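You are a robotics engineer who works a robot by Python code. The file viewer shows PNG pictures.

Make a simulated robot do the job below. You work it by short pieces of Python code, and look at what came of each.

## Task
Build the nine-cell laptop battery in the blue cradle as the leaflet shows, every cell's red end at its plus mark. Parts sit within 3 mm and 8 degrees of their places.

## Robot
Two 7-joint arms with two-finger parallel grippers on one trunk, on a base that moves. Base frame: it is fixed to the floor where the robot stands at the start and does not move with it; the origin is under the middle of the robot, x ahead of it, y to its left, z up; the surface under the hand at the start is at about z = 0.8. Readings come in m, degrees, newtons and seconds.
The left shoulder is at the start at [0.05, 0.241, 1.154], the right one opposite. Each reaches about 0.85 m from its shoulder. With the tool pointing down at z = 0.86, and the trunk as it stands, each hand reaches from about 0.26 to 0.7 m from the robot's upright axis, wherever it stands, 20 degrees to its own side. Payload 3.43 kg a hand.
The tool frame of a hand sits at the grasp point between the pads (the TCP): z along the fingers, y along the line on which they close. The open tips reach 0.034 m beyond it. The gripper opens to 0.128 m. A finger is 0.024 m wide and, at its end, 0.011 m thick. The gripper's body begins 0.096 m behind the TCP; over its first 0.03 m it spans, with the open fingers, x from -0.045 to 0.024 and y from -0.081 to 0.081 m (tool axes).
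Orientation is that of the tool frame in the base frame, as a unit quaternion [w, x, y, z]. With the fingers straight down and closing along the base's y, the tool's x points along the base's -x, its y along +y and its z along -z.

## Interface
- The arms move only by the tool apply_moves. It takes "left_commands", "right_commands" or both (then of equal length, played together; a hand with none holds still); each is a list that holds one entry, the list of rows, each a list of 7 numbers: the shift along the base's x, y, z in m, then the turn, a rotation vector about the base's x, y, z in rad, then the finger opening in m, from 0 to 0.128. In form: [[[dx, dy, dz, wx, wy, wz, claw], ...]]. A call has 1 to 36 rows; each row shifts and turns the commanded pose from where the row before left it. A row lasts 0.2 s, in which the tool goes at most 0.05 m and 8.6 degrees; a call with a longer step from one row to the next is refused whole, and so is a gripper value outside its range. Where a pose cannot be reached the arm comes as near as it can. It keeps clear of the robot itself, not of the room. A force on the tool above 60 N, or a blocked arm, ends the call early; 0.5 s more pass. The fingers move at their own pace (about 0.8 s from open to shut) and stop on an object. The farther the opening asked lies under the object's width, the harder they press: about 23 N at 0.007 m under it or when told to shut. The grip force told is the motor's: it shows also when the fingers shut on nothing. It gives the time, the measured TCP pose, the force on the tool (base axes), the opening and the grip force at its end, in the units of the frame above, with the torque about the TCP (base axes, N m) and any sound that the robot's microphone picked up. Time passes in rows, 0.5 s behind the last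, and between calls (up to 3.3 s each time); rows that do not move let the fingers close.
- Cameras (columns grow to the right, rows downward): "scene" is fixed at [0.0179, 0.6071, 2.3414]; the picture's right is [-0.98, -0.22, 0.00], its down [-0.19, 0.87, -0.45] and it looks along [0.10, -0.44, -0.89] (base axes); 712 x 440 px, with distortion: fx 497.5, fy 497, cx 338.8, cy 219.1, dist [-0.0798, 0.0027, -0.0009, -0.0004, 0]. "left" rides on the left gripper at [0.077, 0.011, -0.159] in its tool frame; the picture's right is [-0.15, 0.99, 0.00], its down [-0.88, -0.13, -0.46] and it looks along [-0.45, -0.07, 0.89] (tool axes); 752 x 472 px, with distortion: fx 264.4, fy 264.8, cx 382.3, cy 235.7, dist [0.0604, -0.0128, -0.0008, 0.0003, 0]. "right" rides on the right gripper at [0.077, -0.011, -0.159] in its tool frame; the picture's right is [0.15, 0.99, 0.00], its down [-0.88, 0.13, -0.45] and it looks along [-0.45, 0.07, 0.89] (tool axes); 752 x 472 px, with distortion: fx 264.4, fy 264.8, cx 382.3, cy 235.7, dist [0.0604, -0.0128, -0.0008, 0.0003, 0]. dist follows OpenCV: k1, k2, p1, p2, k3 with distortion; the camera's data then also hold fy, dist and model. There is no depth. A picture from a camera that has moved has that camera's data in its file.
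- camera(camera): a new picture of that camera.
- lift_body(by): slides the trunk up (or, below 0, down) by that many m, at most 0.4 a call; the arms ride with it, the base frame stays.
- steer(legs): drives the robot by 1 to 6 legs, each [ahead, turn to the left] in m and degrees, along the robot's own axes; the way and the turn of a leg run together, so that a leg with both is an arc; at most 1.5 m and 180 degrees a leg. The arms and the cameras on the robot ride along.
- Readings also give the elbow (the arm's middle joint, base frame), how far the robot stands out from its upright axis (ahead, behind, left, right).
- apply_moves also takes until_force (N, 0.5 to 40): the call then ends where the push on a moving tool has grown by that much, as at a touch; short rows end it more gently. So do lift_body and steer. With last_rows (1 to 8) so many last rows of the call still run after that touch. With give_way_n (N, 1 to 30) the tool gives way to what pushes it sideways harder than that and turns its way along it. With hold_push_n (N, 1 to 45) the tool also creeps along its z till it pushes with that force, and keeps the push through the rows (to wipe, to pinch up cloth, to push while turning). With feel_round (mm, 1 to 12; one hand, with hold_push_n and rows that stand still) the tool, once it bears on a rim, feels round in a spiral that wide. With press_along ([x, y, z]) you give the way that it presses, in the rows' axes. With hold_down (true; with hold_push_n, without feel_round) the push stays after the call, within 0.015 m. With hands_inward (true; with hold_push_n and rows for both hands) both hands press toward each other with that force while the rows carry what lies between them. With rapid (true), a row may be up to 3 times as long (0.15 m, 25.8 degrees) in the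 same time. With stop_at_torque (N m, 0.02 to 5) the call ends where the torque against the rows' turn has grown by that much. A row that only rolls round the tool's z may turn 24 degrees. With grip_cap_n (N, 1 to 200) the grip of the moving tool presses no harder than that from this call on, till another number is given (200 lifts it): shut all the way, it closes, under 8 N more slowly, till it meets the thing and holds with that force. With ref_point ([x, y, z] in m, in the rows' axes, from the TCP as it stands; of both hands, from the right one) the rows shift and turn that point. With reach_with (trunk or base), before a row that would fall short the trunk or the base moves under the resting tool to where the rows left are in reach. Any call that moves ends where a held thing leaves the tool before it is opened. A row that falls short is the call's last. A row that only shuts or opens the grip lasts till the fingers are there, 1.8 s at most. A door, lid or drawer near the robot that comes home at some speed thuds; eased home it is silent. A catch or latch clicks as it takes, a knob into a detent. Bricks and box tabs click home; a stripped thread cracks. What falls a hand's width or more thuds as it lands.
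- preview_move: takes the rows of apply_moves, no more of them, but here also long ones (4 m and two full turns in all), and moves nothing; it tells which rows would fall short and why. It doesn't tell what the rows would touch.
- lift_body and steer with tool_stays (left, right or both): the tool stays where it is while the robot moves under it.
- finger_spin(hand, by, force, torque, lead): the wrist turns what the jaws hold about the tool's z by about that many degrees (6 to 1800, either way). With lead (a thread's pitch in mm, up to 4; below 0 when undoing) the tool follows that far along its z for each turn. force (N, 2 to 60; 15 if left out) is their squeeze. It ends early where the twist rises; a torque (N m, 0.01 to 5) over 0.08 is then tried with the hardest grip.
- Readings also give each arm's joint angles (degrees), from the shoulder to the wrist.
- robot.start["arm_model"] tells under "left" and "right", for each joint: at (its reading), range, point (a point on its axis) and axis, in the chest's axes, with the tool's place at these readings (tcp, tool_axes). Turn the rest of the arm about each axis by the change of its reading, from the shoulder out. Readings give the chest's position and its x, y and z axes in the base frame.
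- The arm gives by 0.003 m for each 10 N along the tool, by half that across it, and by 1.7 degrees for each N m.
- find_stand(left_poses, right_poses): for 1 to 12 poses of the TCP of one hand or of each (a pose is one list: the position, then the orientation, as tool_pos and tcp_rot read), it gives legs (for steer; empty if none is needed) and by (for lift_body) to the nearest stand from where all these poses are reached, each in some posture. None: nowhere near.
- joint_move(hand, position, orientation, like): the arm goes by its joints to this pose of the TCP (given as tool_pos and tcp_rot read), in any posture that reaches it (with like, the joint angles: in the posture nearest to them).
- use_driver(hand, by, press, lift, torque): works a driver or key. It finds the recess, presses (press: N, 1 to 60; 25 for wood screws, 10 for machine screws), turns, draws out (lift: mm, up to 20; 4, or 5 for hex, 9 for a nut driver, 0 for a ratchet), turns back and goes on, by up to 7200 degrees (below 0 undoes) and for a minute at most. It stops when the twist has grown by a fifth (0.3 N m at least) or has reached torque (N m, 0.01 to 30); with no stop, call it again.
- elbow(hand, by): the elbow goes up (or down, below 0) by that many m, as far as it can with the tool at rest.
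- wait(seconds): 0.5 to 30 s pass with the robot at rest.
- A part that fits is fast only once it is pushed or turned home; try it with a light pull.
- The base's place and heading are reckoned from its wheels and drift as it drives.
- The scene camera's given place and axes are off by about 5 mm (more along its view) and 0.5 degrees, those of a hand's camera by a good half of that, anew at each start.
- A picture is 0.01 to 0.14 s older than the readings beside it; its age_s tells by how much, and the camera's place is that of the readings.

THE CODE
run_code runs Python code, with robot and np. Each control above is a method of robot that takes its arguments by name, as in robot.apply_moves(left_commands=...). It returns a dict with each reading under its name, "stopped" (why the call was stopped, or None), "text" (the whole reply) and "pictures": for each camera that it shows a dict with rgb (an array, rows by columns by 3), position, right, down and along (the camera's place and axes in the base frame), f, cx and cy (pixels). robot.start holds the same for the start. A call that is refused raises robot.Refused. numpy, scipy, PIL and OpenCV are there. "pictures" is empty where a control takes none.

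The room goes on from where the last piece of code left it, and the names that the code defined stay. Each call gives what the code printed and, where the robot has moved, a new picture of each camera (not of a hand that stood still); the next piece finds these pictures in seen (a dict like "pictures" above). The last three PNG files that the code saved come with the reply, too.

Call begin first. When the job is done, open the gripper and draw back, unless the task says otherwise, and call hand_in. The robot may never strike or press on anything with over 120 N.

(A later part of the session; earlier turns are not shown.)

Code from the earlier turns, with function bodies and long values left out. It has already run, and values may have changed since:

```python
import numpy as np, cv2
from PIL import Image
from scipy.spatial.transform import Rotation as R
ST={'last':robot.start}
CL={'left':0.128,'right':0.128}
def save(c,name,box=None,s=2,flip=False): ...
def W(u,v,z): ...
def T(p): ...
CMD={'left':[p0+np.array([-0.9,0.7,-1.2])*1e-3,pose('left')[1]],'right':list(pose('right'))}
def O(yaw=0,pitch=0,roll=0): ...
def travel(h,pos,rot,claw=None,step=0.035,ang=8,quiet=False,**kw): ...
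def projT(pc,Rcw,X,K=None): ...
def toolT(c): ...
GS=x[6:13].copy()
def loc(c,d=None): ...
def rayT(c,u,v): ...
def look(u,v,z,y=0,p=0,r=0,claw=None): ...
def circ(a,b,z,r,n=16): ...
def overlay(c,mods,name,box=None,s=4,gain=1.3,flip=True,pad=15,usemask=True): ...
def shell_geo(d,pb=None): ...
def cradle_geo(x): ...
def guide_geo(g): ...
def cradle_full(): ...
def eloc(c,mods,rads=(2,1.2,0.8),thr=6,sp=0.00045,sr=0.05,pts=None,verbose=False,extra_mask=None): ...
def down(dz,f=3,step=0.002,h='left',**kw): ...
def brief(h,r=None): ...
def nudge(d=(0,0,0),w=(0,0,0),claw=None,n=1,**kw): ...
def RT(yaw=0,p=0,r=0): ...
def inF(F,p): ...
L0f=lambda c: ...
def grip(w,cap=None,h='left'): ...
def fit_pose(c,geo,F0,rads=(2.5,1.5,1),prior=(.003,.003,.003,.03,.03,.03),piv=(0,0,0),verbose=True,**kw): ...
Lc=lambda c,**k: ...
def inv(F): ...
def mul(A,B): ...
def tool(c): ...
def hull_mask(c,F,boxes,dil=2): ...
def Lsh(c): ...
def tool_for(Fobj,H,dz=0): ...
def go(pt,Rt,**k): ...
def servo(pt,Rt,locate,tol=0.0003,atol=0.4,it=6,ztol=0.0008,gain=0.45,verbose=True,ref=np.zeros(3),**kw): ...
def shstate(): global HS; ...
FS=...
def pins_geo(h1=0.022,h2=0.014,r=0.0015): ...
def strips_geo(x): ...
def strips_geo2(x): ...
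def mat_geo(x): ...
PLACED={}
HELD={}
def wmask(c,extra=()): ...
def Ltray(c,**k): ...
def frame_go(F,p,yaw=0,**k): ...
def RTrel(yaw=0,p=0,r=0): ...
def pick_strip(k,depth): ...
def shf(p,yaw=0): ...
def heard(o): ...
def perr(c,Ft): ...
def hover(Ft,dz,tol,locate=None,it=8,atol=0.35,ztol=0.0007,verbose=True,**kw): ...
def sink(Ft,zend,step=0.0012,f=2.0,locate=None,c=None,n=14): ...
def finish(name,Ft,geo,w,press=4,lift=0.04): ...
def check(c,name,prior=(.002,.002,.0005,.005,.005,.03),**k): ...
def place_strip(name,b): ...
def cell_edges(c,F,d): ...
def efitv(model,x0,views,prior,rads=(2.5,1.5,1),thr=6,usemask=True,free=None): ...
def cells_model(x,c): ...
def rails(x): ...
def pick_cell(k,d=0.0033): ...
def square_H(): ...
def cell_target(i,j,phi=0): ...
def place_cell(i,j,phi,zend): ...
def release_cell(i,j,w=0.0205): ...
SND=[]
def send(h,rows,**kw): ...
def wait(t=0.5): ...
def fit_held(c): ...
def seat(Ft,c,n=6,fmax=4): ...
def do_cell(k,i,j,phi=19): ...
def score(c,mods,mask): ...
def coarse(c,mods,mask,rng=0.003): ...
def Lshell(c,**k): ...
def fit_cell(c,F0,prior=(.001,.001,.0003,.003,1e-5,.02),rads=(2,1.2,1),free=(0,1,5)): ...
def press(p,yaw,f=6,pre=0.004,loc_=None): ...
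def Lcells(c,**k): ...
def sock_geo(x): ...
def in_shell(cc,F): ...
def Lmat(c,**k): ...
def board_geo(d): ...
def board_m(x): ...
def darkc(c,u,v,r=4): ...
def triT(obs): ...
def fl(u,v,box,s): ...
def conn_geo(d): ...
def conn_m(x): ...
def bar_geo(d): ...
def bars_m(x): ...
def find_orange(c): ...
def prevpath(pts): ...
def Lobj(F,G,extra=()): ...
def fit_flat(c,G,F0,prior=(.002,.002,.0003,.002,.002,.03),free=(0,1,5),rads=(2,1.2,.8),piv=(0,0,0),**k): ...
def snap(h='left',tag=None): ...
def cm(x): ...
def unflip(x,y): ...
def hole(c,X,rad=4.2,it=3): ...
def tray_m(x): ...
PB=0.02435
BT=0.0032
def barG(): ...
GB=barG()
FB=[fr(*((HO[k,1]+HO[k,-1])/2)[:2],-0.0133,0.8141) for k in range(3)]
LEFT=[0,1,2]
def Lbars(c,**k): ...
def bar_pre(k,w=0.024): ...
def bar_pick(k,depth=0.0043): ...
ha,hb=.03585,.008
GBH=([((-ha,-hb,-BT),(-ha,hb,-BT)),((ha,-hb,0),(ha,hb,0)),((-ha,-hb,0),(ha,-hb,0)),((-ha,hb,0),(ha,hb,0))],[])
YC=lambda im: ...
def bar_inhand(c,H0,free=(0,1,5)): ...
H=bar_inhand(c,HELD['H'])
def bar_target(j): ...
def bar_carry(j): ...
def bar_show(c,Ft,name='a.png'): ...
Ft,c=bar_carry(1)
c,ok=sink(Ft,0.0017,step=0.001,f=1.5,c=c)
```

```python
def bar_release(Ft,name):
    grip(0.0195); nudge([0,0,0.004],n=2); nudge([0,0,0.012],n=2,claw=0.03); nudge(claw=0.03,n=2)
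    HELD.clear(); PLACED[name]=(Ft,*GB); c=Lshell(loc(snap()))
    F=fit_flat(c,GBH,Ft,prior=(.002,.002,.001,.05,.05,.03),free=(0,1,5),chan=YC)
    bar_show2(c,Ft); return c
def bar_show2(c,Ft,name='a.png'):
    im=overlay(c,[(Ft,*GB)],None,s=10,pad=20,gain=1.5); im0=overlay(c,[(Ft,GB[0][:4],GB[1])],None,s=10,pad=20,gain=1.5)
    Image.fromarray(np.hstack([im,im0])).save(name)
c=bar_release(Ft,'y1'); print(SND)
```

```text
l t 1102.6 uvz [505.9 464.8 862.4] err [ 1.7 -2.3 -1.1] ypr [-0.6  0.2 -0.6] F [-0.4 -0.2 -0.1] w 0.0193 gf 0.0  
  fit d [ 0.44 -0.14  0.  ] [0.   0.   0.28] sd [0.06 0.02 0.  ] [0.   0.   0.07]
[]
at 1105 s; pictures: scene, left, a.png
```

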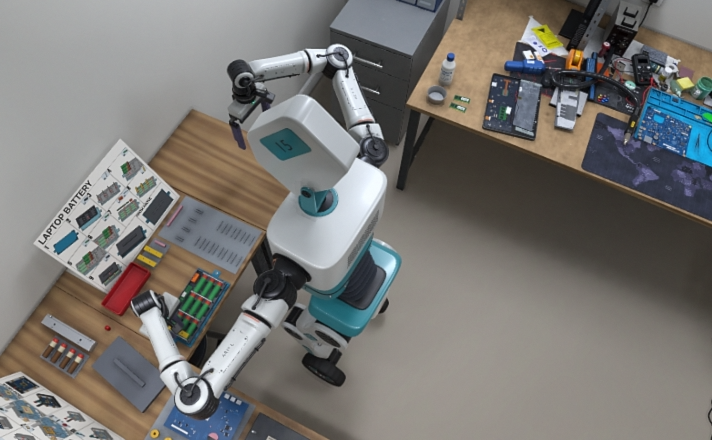

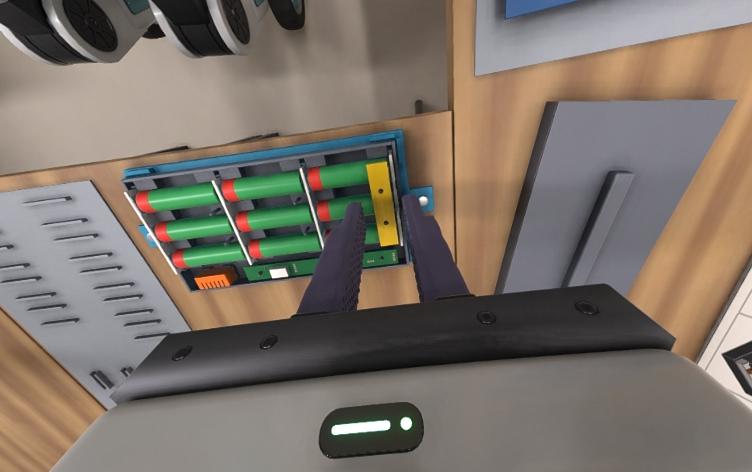

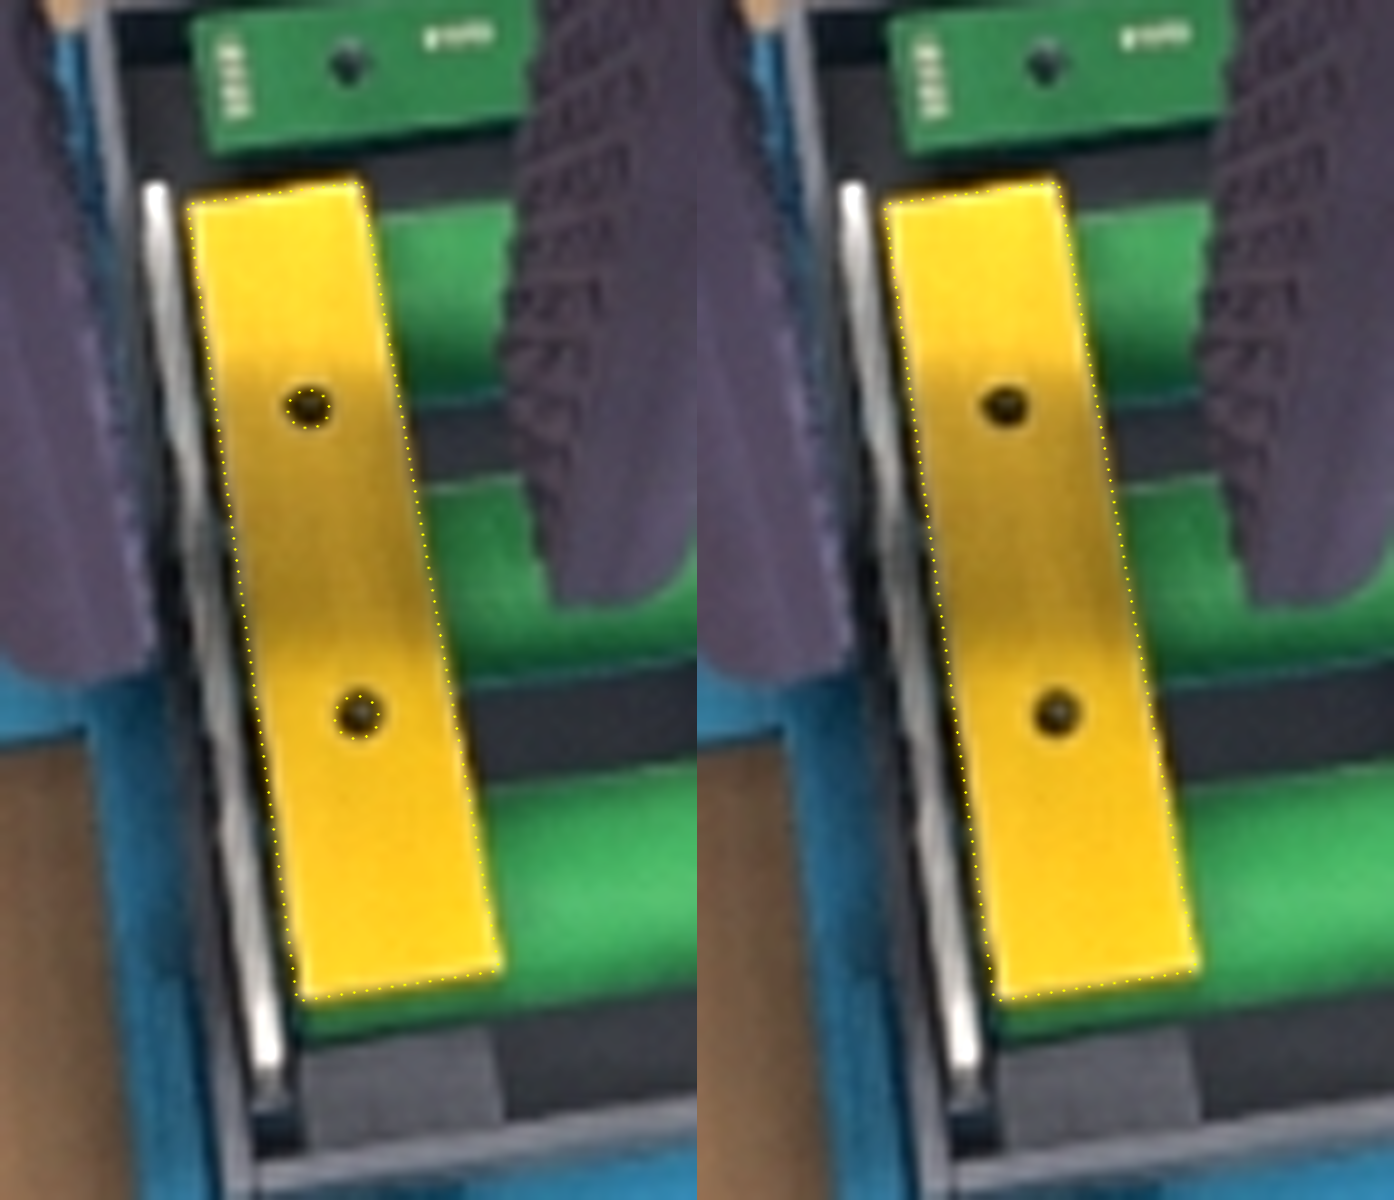

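```python
def press2(p,yaw=0,f=6,claw=0.005,pre=0.004,tol=0.0007):
    Rg=FS[1]@RTrel(yaw); pg=inF(FS,p)+[0,0,0.033]
    nudge(claw=claw,n=3)
    c=servo(pg+[0,0,pre],Rg,Lshell,tol=tol,ztol=0.0015,it=7)
    o=down(pre+0.005,f,0.001); c=Lshell(loc(snap())); print(' tip at',(FS[1].T@(c['pt']-[0,0,.033]-FS[0])*1e3).round(2),T(ST['last']['left_mean force']).round(1),SND)
    nudge([0,0,0.02],n=2); return c
SND.clear(); press2([0,GS[5]+PB,0.0204])
nudge(claw=0.04,n=3); c=Lshell(loc(snap())); F=fit_flat(c,GBH,Ft,prior=(.002,.002,.001,.05,.05,.03),free=(0,1,5),chan=YC); bar_show2(c,Ft); print(SND)
```

```text
servo 2 [-0.24 -0.61  0.16] [ 0.1   0.1  -0.18] True
l t 1111.1 uvz [505.9 464.5 866.6] err [ 1.5 -2.3  0. ] ypr [-0.3 -0.   0. ] F [-0.6  0.3  2.5] w 0.0064 gf 0.1 stopped in row 9 (left hand): the force on the tool changed by as much as was asked 
 tip at [-1.22 96.63 21.58] [-0.  -0.2  0.3] []
  fit d [ 0.26 -0.12  0.  ] [0.   0.   0.28] sd [0.06 0.02 0.  ] [0.   0.   0.07]
[]
at 1114 s; pictures: scene, left, a.png
```

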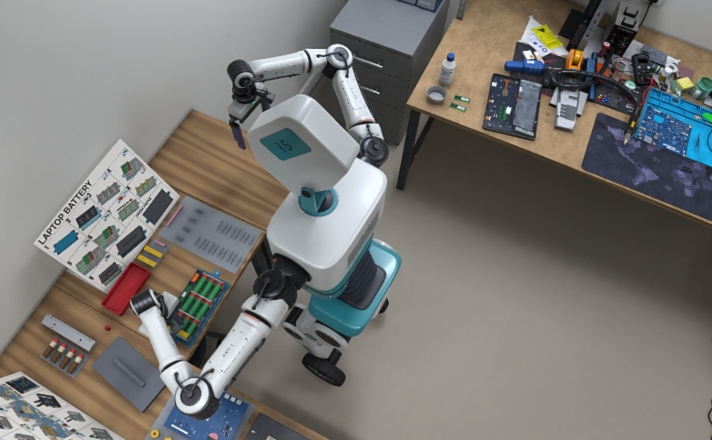

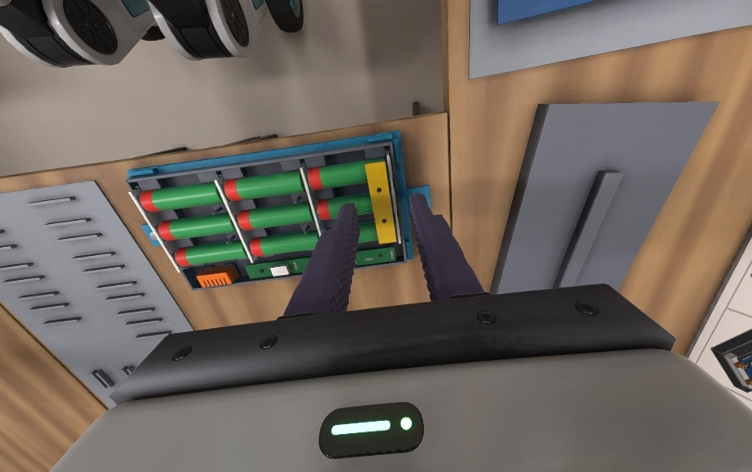

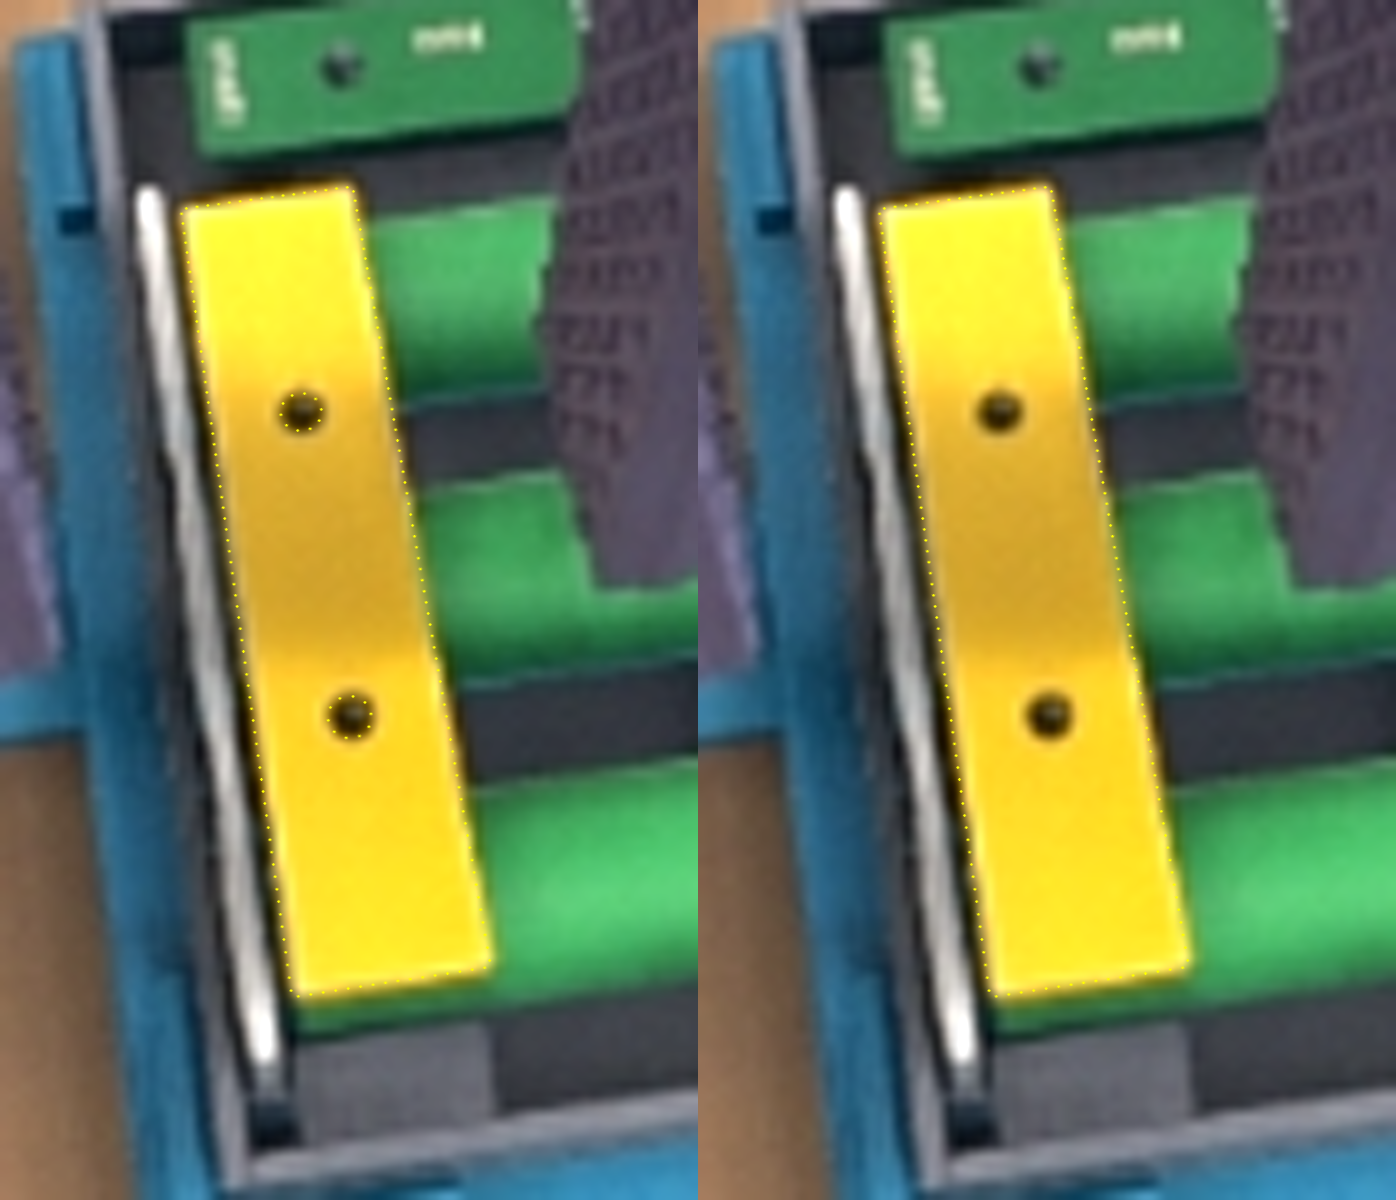

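```python
def press3(p,yaw=0,f=6,claw=0.0,pre=0.003,tol=0.0005,step=0.0008,n=12,locate=None,stop_on_sound=True,up=0.02):
    locate=locate or Lshell
    Rg=FS[1]@RTrel(yaw); pg=inF(FS,p)+[0,0,0.033]
    if abs(CL['left']-claw)>1e-4: grip(claw)
    c=servo(pg+[0,0,pre],Rg,locate,tol=tol,ztol=0.0012,it=8,until_force=3)
    for i in range(n):
        e=c['pt']-pg
        o=nudge([-e[0]*0.45,-e[1]*0.45,-step]); c=locate(loc(snap())); F=T(ST['last']['left_mean force'])
        print('  tip',(FS[1].T@(c['pt']-[0,0,.033]-FS[0])*1e3).round(2),F.round(1),SND or '')
        if F[2]>f or (SND and stop_on_sound): break
    nudge([0,0,up],n=2); return c
SND.clear(); c=press3([0,GS[5]+PB,0.0204],f=8)
```

```text
l t 1116.4 uvz [504.4 464.9 884.4] err [-0.  -1.8 -2.2] ypr [-0.3  0.1  0. ] F [-0.2 -0.6  0.4] w 0.0 gf 11.3  
 servo 3 [-0.23 -0.3   0.02] [ 0.08  0.19 -0.19] True
  tip [ 0.76 93.86 22.15] [-0.3  0.2 -0.1] 
  tip [-0.76 94.45 22.18] [-0.1  0.1  0.4] 
  tip [ 0.02 94.59 21.29] [-1.2 -0.1  1.5] 
  tip [ 0.03 94.56 21.23] [-1.3 -0.1  4.7] 
  tip [ 0.04 94.55 21.23] [-0.7 -0.1  4.2] 
  tip [-0.01 94.62 21.23] [-0.3 -0.9  6.5] 
  tip [-0.06 94.46 21.24] [-0.1  0.9  8.9]
at 1127 s; pictures: scene, left
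```

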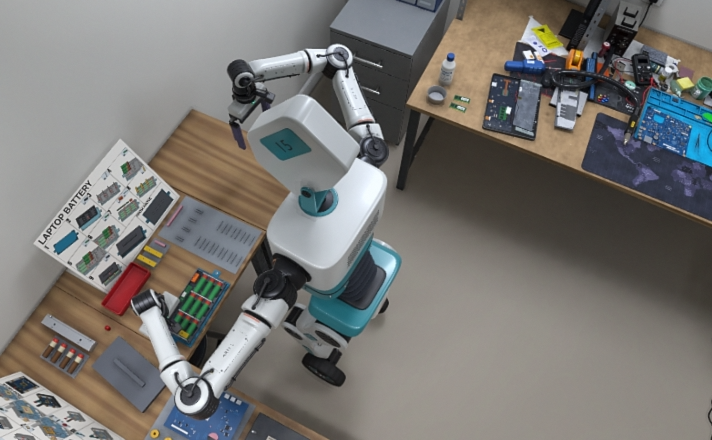

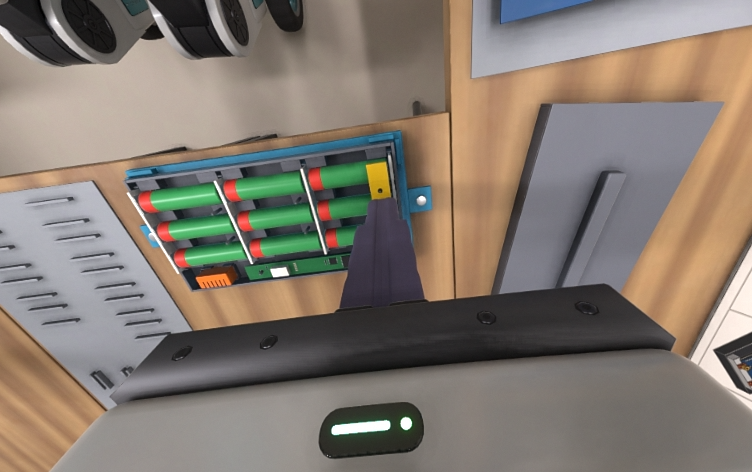

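```python
SND.clear(); c=press3([0,GS[5]+PB,0.0204],f=8,claw=0.0065)
```

```text
l t 1127.8 uvz [505.1 465.7 882.3] err [ 0.   0.5 -1.5] ypr [-0.5  0.1  0. ] F [0.1 0.2 0.2] w 0.0063 gf 0.1  
 servo 3 [-0.08  0.37 -0.75] [ 0.01  0.18 -0.2 ] True
  tip [ 0.02 94.19 23.08] [ 0.1  0.4 -0.2] 
  tip [ 0.97 94.62 21.88] [ 0.1 -0.3  0. ] 
  tip [ 0.62 93.54 21.05] [-0.1 -0.8  1.3] 
  tip [ 0.06 93.72 21.17] [ 1.2 -0.5  2.4] 
  tip [ 0.05 93.77 21.12] [ 0.5 -1.3  4.8] 
  tip [ 0.05 93.77 21.09] [ 1.1 -1.4  6.9] 
  tip [ 0.06 93.76 21.08] [ 1.  -1.6  6.7] 
  tip [ 0.06 93.74 21.05] [ 0.6 -1.5  8.8]
at 1139 s; pictures: scene, left
```

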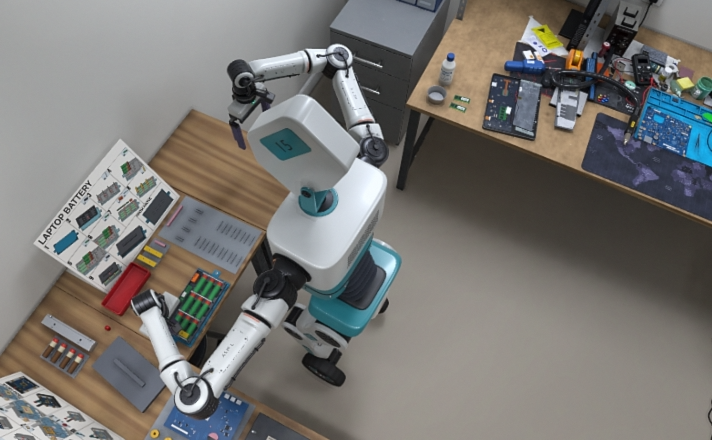

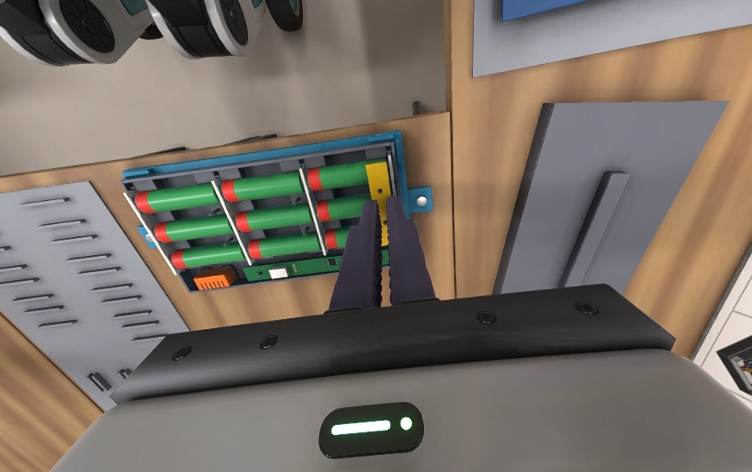

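```python
nudge([0,0,0.02],n=2)
travel('left',W(0.55,0.44,0.90),O(0),claw=0.10)
c3=look(0.53,0.445,0.885,0,35,claw=0.10); Lshell(c3,verbose=True); c3['keep']=1
p=projT(c3['pc'],c3['Rw'],Ft[0][None])[0].astype(int)
save(c3,'a.png',box=(p[0]-80,p[1]-55,p[0]+80,p[1]+55),s=8,flip=True)
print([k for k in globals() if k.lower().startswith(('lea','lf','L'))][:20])
import os; print(os.listdir('.'))
```

```text
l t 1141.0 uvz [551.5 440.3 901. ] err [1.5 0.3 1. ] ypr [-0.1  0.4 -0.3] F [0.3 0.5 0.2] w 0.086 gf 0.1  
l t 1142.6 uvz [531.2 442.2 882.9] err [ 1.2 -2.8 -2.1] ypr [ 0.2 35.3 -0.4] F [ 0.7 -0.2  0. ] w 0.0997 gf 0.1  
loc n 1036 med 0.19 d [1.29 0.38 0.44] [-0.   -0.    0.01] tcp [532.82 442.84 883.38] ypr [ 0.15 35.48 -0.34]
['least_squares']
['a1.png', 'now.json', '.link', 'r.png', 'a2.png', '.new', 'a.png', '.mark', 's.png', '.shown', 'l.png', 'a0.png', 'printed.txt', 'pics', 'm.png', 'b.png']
at 1143 s; pictures: scene, left, a.png
```

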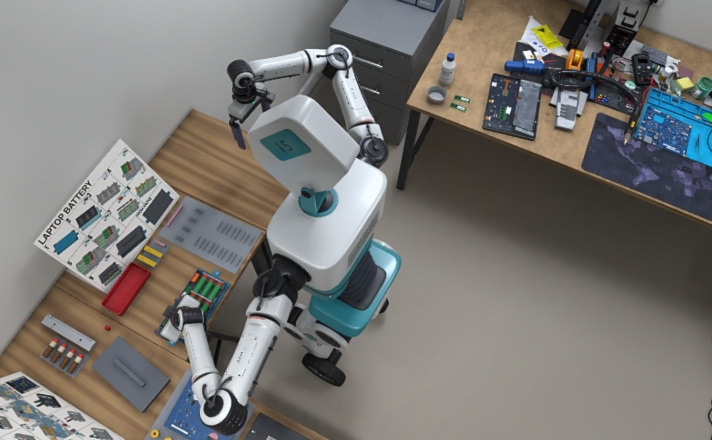

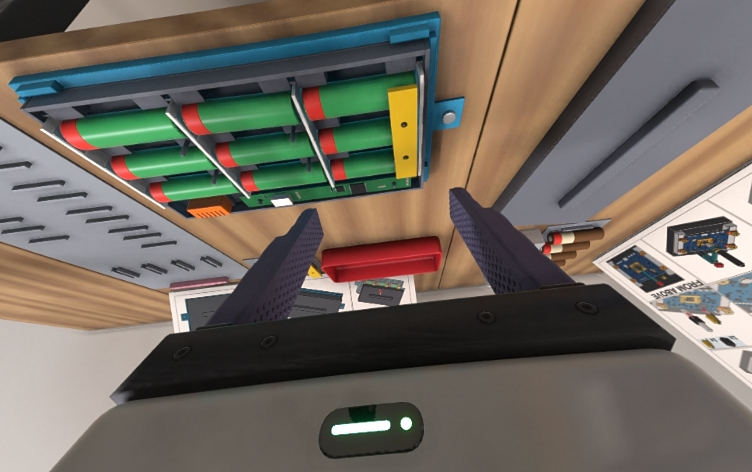

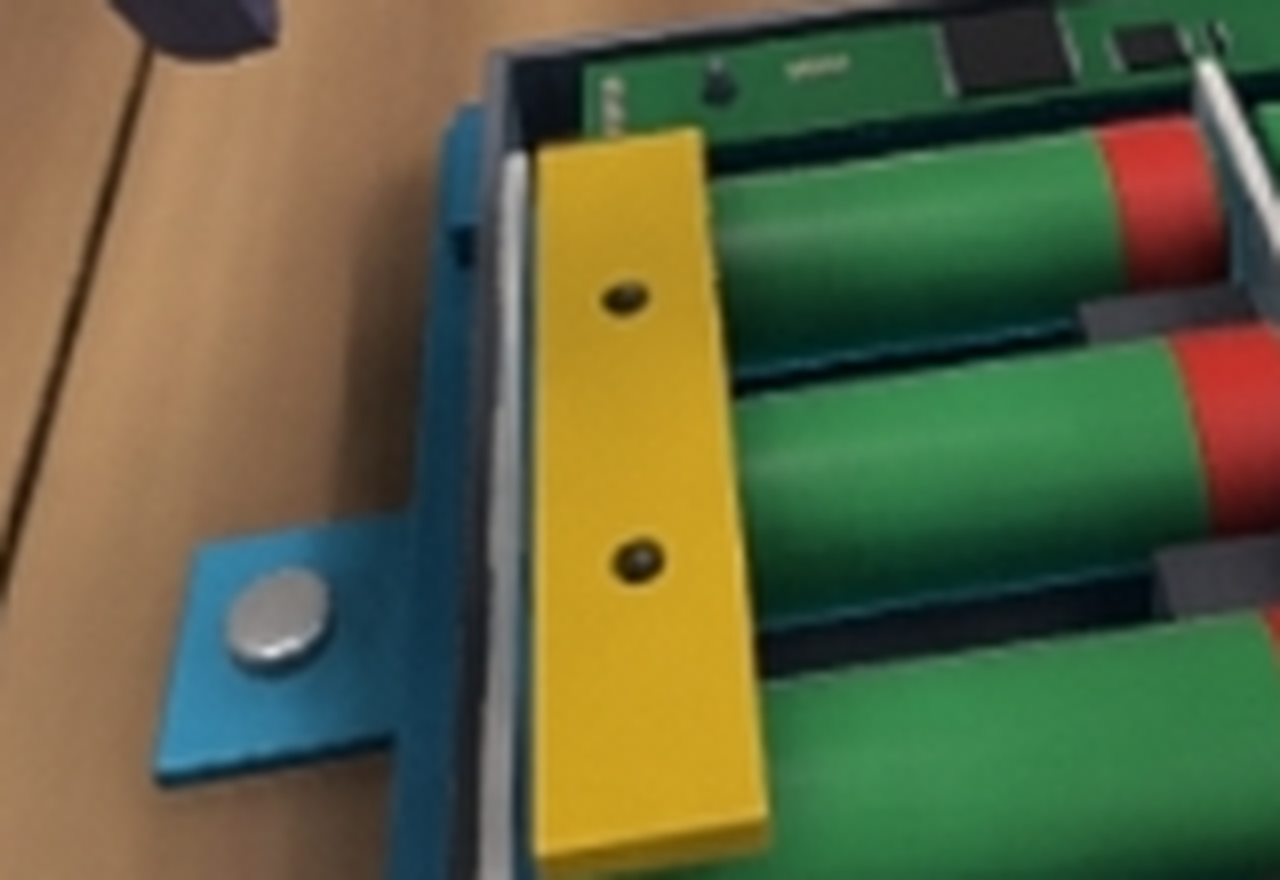

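```python
save(c3,'a.png',box=(340,50,460,150),s=10,flip=True)
travel('left',W(0.55,0.42,0.93),O(0,20),claw=0.128)
c4=look(0.76,0.12,0.97,0,40,claw=0.128); c4['keep']=1
save(c4,'b.png',s=2,flip=True)
```

```text
l t 1143.9 uvz [552.  418.  929.8] err [ 2.  -2.  -0.2] ypr [-0.5 20.2 -0. ] F [0.5 0.4 0.4] w 0.1277 gf 0.1  
l t 1146.6 uvz [764.4 118.2 967. ] err [ 4.4 -1.8 -3. ] ypr [-0.2 40.2  0.1] F [-1.7  0.1  0.4] w 0.1277 gf 0.1
at 1147 s; pictures: scene, left, a.png, b.png
```

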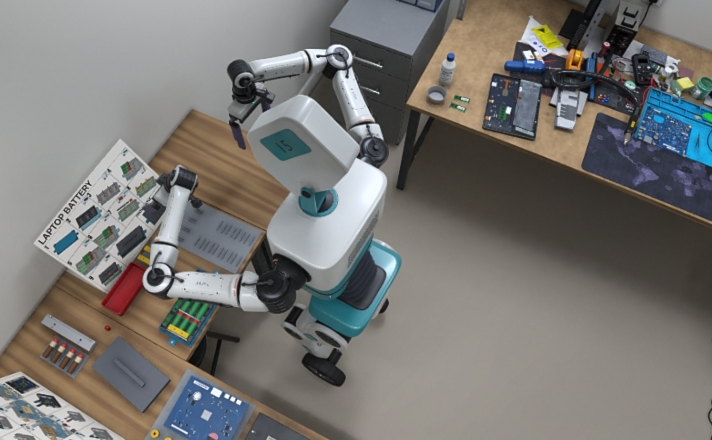

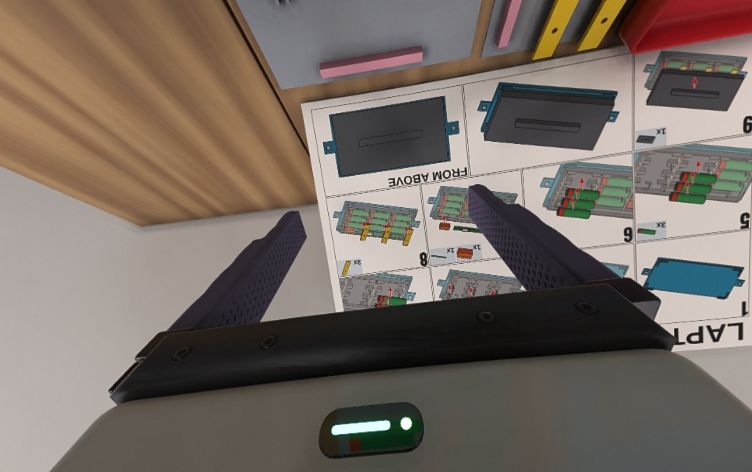

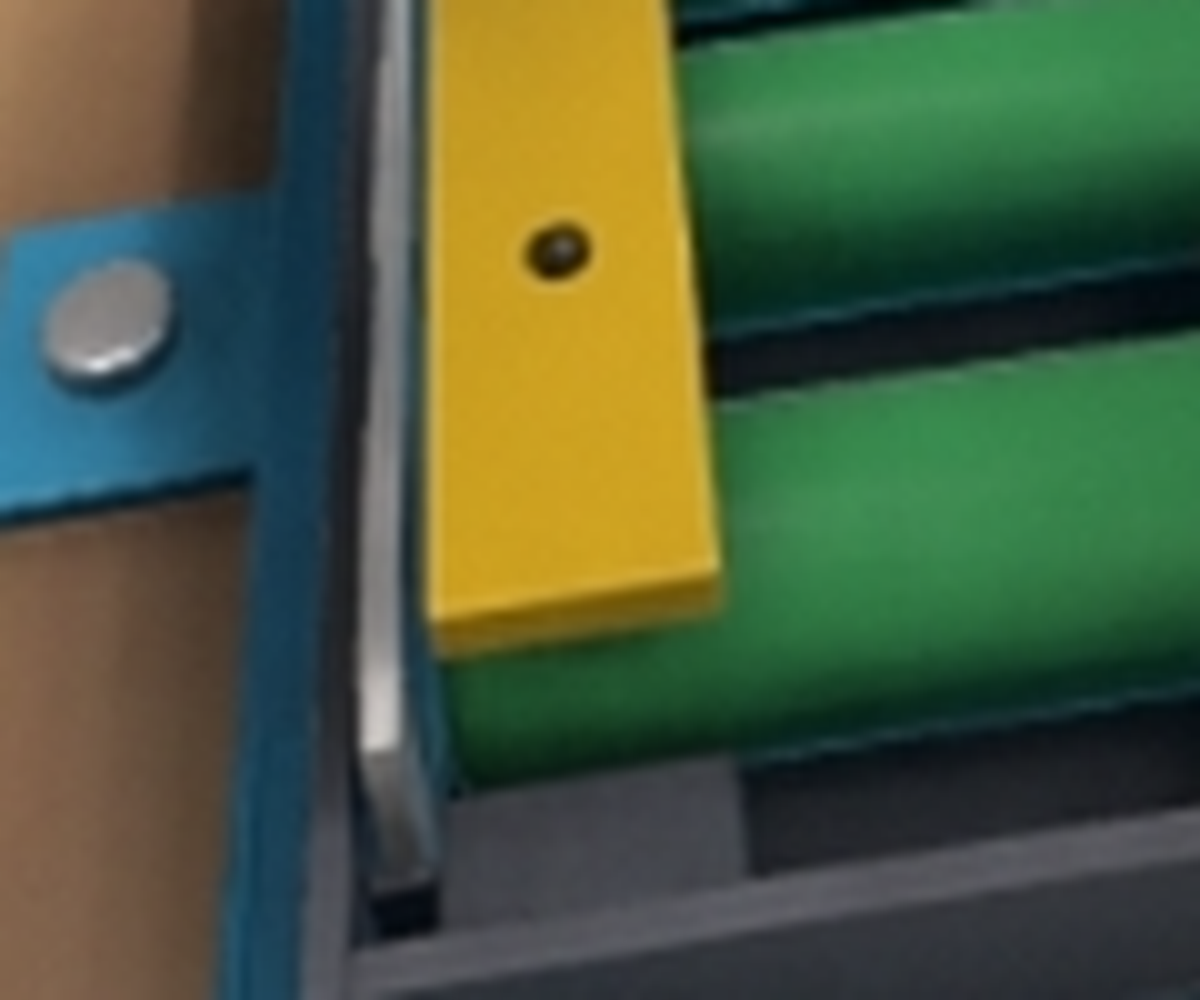

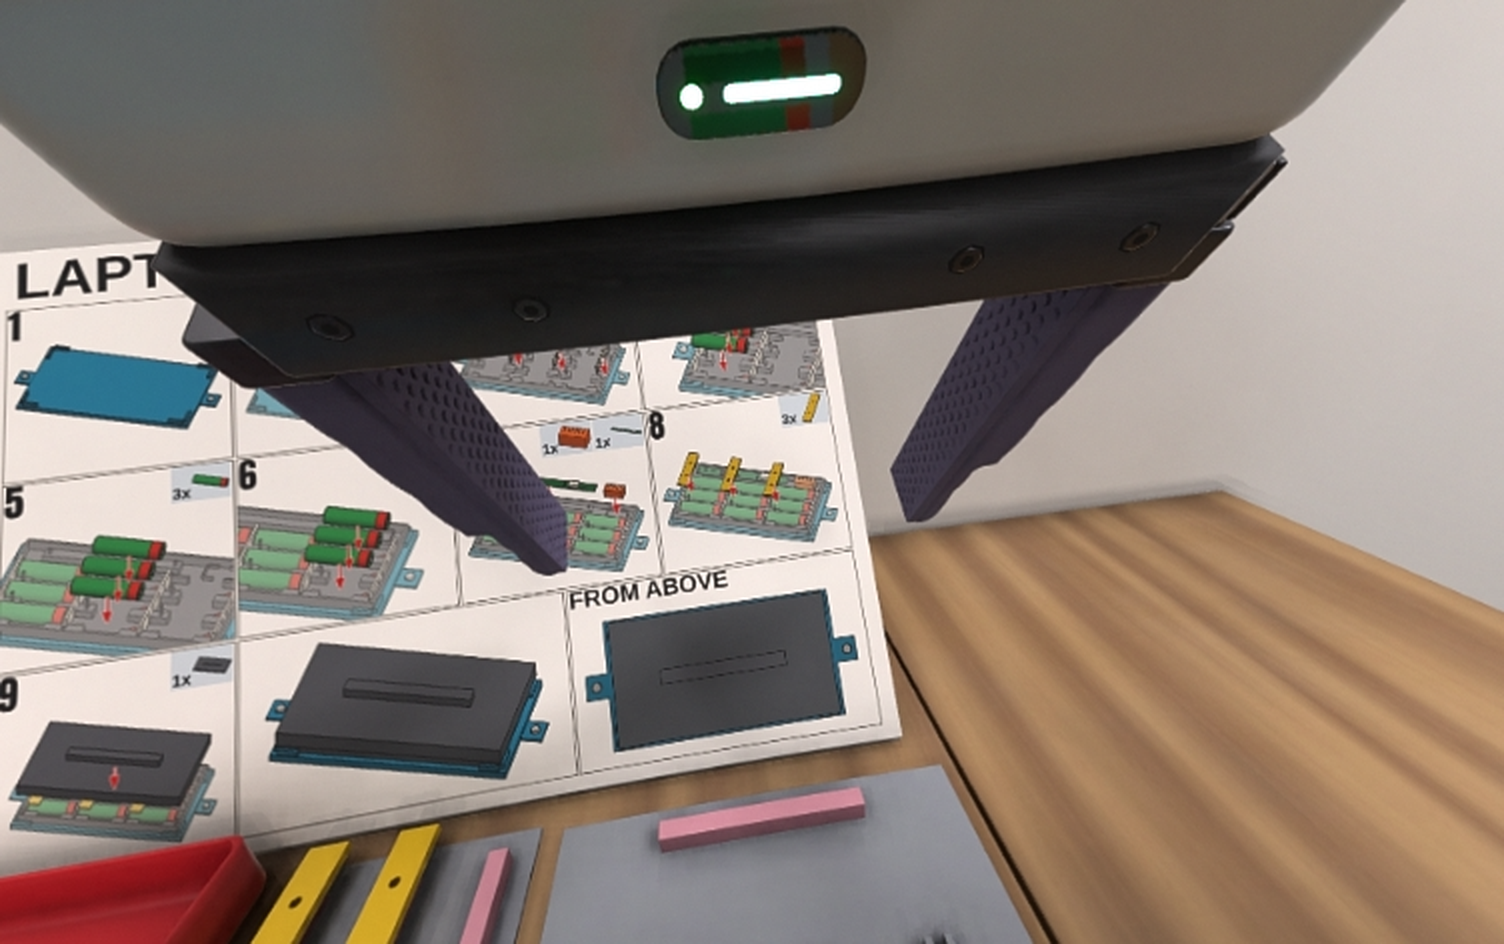

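```python
travel('left',W(0.70,0.22,0.93),O(0),claw=0.024)
BT=0.0036; GB=barG(); GBH=([((-ha,-hb,-BT),(-ha,hb,-BT))]+GBH[0][1:],[])
def bar_target(j): return shf([0,j*GS[5]+PB,0.0211])
PLACED['y1']=(bar_target(1),*GB)
c=bar_pre(1)
```

```text
l t 1148.6 uvz [703.  218.4 926.1] err [ 3.  -1.6 -3.9] ypr [-0.3  0.4 -0.1] F [-0.5  1.   0.3] w 0.0917 gf 0.0  
l t 1152.0 uvz [750.2 268.4 856. ] err [ 3.4 -3.1 -3.1] ypr [-0.9  0.3 -0.4] F [ 0.7 -0.6  0.3] w 0.0238 gf 0.0  
 servo 5 [ 0.06  0.12 -0.4 ] [-0.01  0.11  0.17] True
 hole off [ 0.09 -0.1   0.  ]
 hole off [0.07 0.07 0.  ]
at 1156 s; pictures: scene, left, a.png
```

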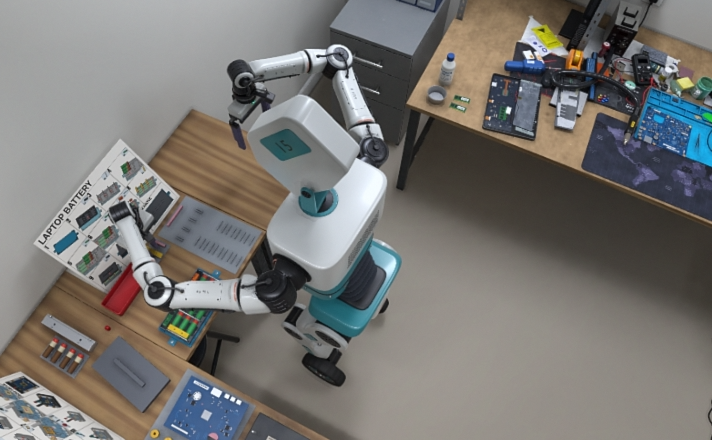

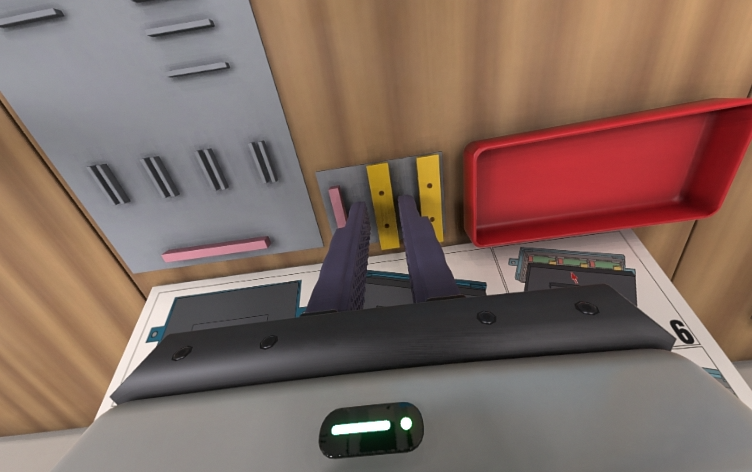

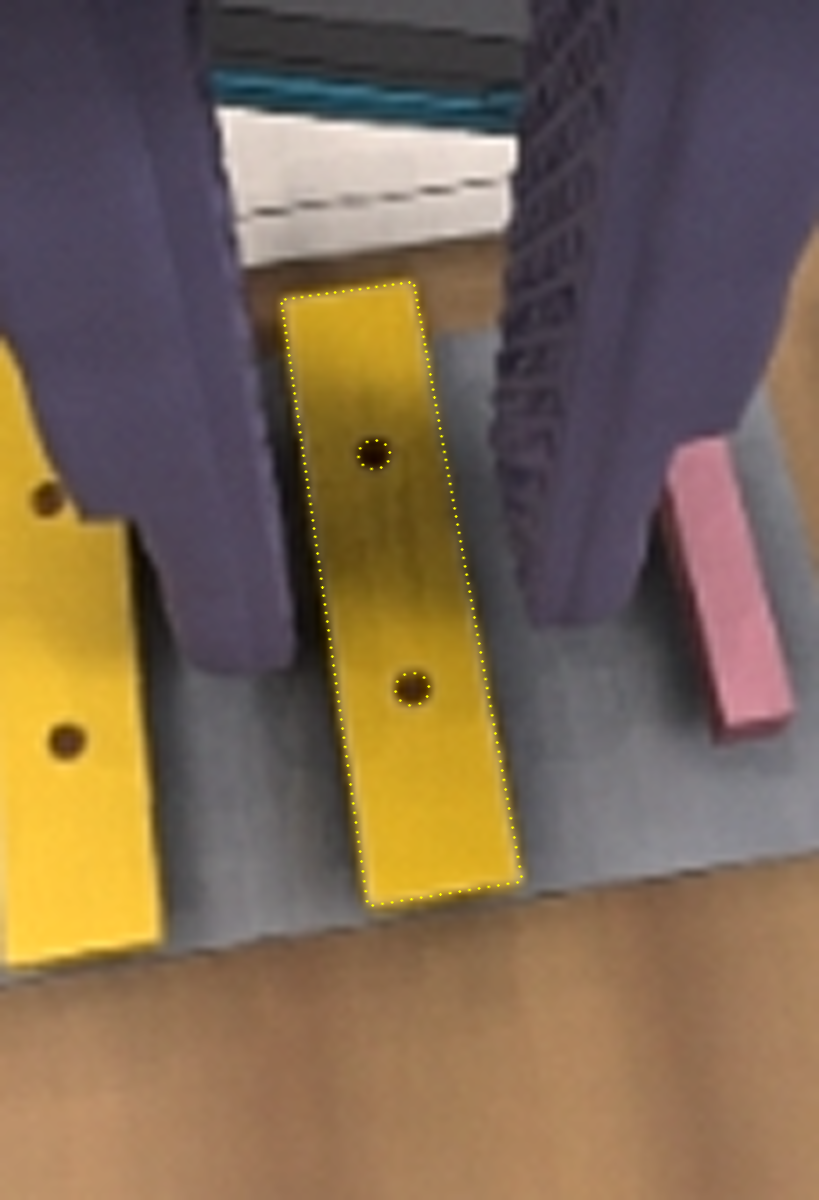

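```python
c=bar_pick(1,depth=0.003)
assert 0.013<ST['last']['left_opening']<0.0165 if 'left_opening' in ST['last'] else True
print([k for k in ST['last'] if 'left' in k])
```

```text
l t 1158.1 uvz [748.1 270.4 844.5] err [ 2.  -3.  -2.8] ypr [-0.9  0.1  0.1] F [0.1 0.1 0.1] w 0.0238 gf 0.0  
 servo 3 [0.34 0.09 0.36] [-0.02 -0.01  0.23] True
l t 1162.2 uvz [747.  271.9 844. ] err [ 0.8 -1.2 -2.4] ypr [-0.9  0.1  0.1] F [0.2 0.1 0. ] w 0.0178 gf 0.0  
l t 1163.6 uvz [747.  271.9 844. ] err [ 0.8 -1.2 -2.4] ypr [-0.9  0.1  0.1] F [ 0.9 -0.4 -0.1] w 0.0152 gf 13.2  
  H0 [-2.51  0.16 29.65] [ 0.02 -0.05 -0.29]
l t 1165.6 uvz [747.6 271.5 881.6] err [ 1.4 -1.7 -0.8] ypr [-0.9  0.1  0.1] F [-0.1  0.6  0.3] w 0.0152 gf 13.0  
  fit d [-1.99 -0.39  0.  ] [ 0.    0.   -0.45] sd [0.07 0.05 0.  ] [0.  0.  0.1]
  H [-0.52 -0.24 29.65] [ 0.02 -0.05  0.16]
['left_tool_pos', 'left_tcp_rot', 'left_wrist_force', 'left_mean force', 'left_moment', 'left_gripper_width', 'left_finger_force', 'left_joint angles', 'left_elbow', 'trunk travel left (down, up)']
at 1166 s; pictures: scene, left, a.png
```

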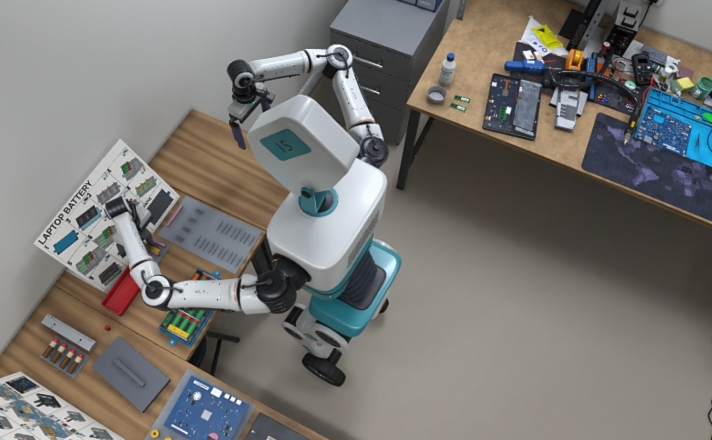

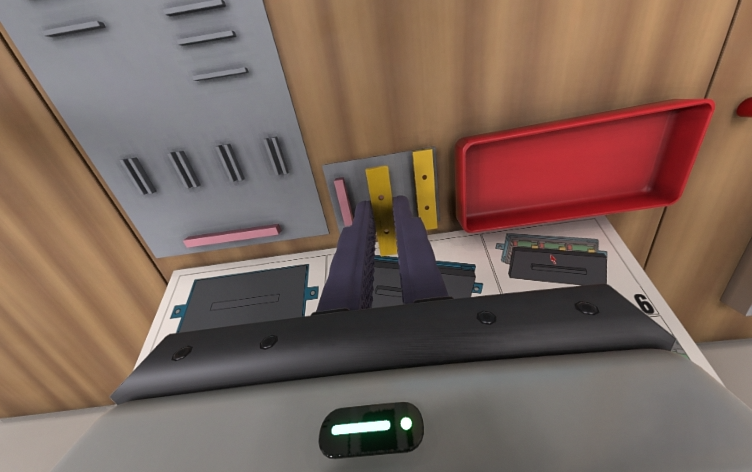

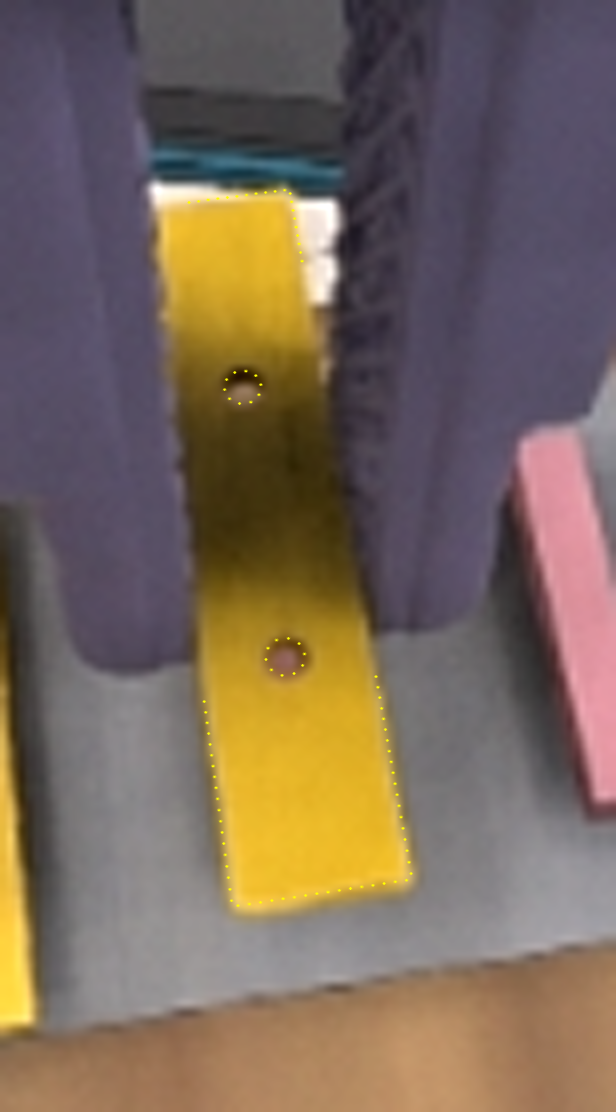

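```python
Ft,c=bar_carry(0); SND.clear()
c,ok=sink(Ft,0.0010,step=0.001,f=1.5,c=c); print(ok,SND); bar_inhand(c,HELD['H'])
if ok:
    s,c=seat(Ft,c,n=5,fmax=3.5); print(s); bar_inhand(c,HELD['H'])
bar_show(c,Ft)
```

```text
l t 1169.4 uvz [505.1 389.7 876.4] err [-1.1 -4.2 -0.8] ypr [-0.7 -0.1  0.2] F [ 0.1  0.3 -1. ] w 0.0152 gf 12.9  
  fit d [ 0.17 -0.12  0.  ] [ 0.    0.   -0.22] sd [0.06 0.05 0.  ] [0.  0.  0.1]
  H [-0.69 -0.36 29.65] [ 0.02 -0.05  0.38]
 servo 5 [ 0.09 -0.06 -0.26] [-0.05  0.21 -0.14] True
  sink [-0.08  0.1   5.74] [ 0.05 -0.12  0.13] F [-0.4  0.2 -0.2]  
  sink [0.78 0.46 4.68] [ 0.09 -0.19  0.13] F [0.2 0.1 0.2]  
  sink [-0.19  0.03  3.72] [ 0.1  -0.14  0.15] F [-0.6  0.1 -0.1]  
  sink [0.09 0.21 2.28] [ 0.07 -0.18  0.15] F [0.3 0.4 0.1]  
  sink [ 0.4  -0.03  1.45] [ 0.05 -0.16  0.12] F [ 0.7 -0.4  0.5]  
  sink [ 0.4  -0.02  1.42] [ 0.03 -0.16  0.12] F [ 1.2 -0.8  0.4]  
  sink [ 0.4  -0.02  1.41] [ 0.03 -0.16  0.12] F [ 1.4 -1.   0.2]  
  sink [ 0.4  -0.03  0.19] [ 0.02 -0.22  0.13] F [ 0.3 -0.6  0.1] STOP 
False []
  fit d [0.09 0.04 0.  ] [0.   0.   0.11] sd [0.06 0.05 0.  ] [0.   0.   0.11]
  H [-0.78 -0.32 29.65] [ 0.02 -0.05  0.27]
at 1183 s; pictures: scene, left, a.png
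```

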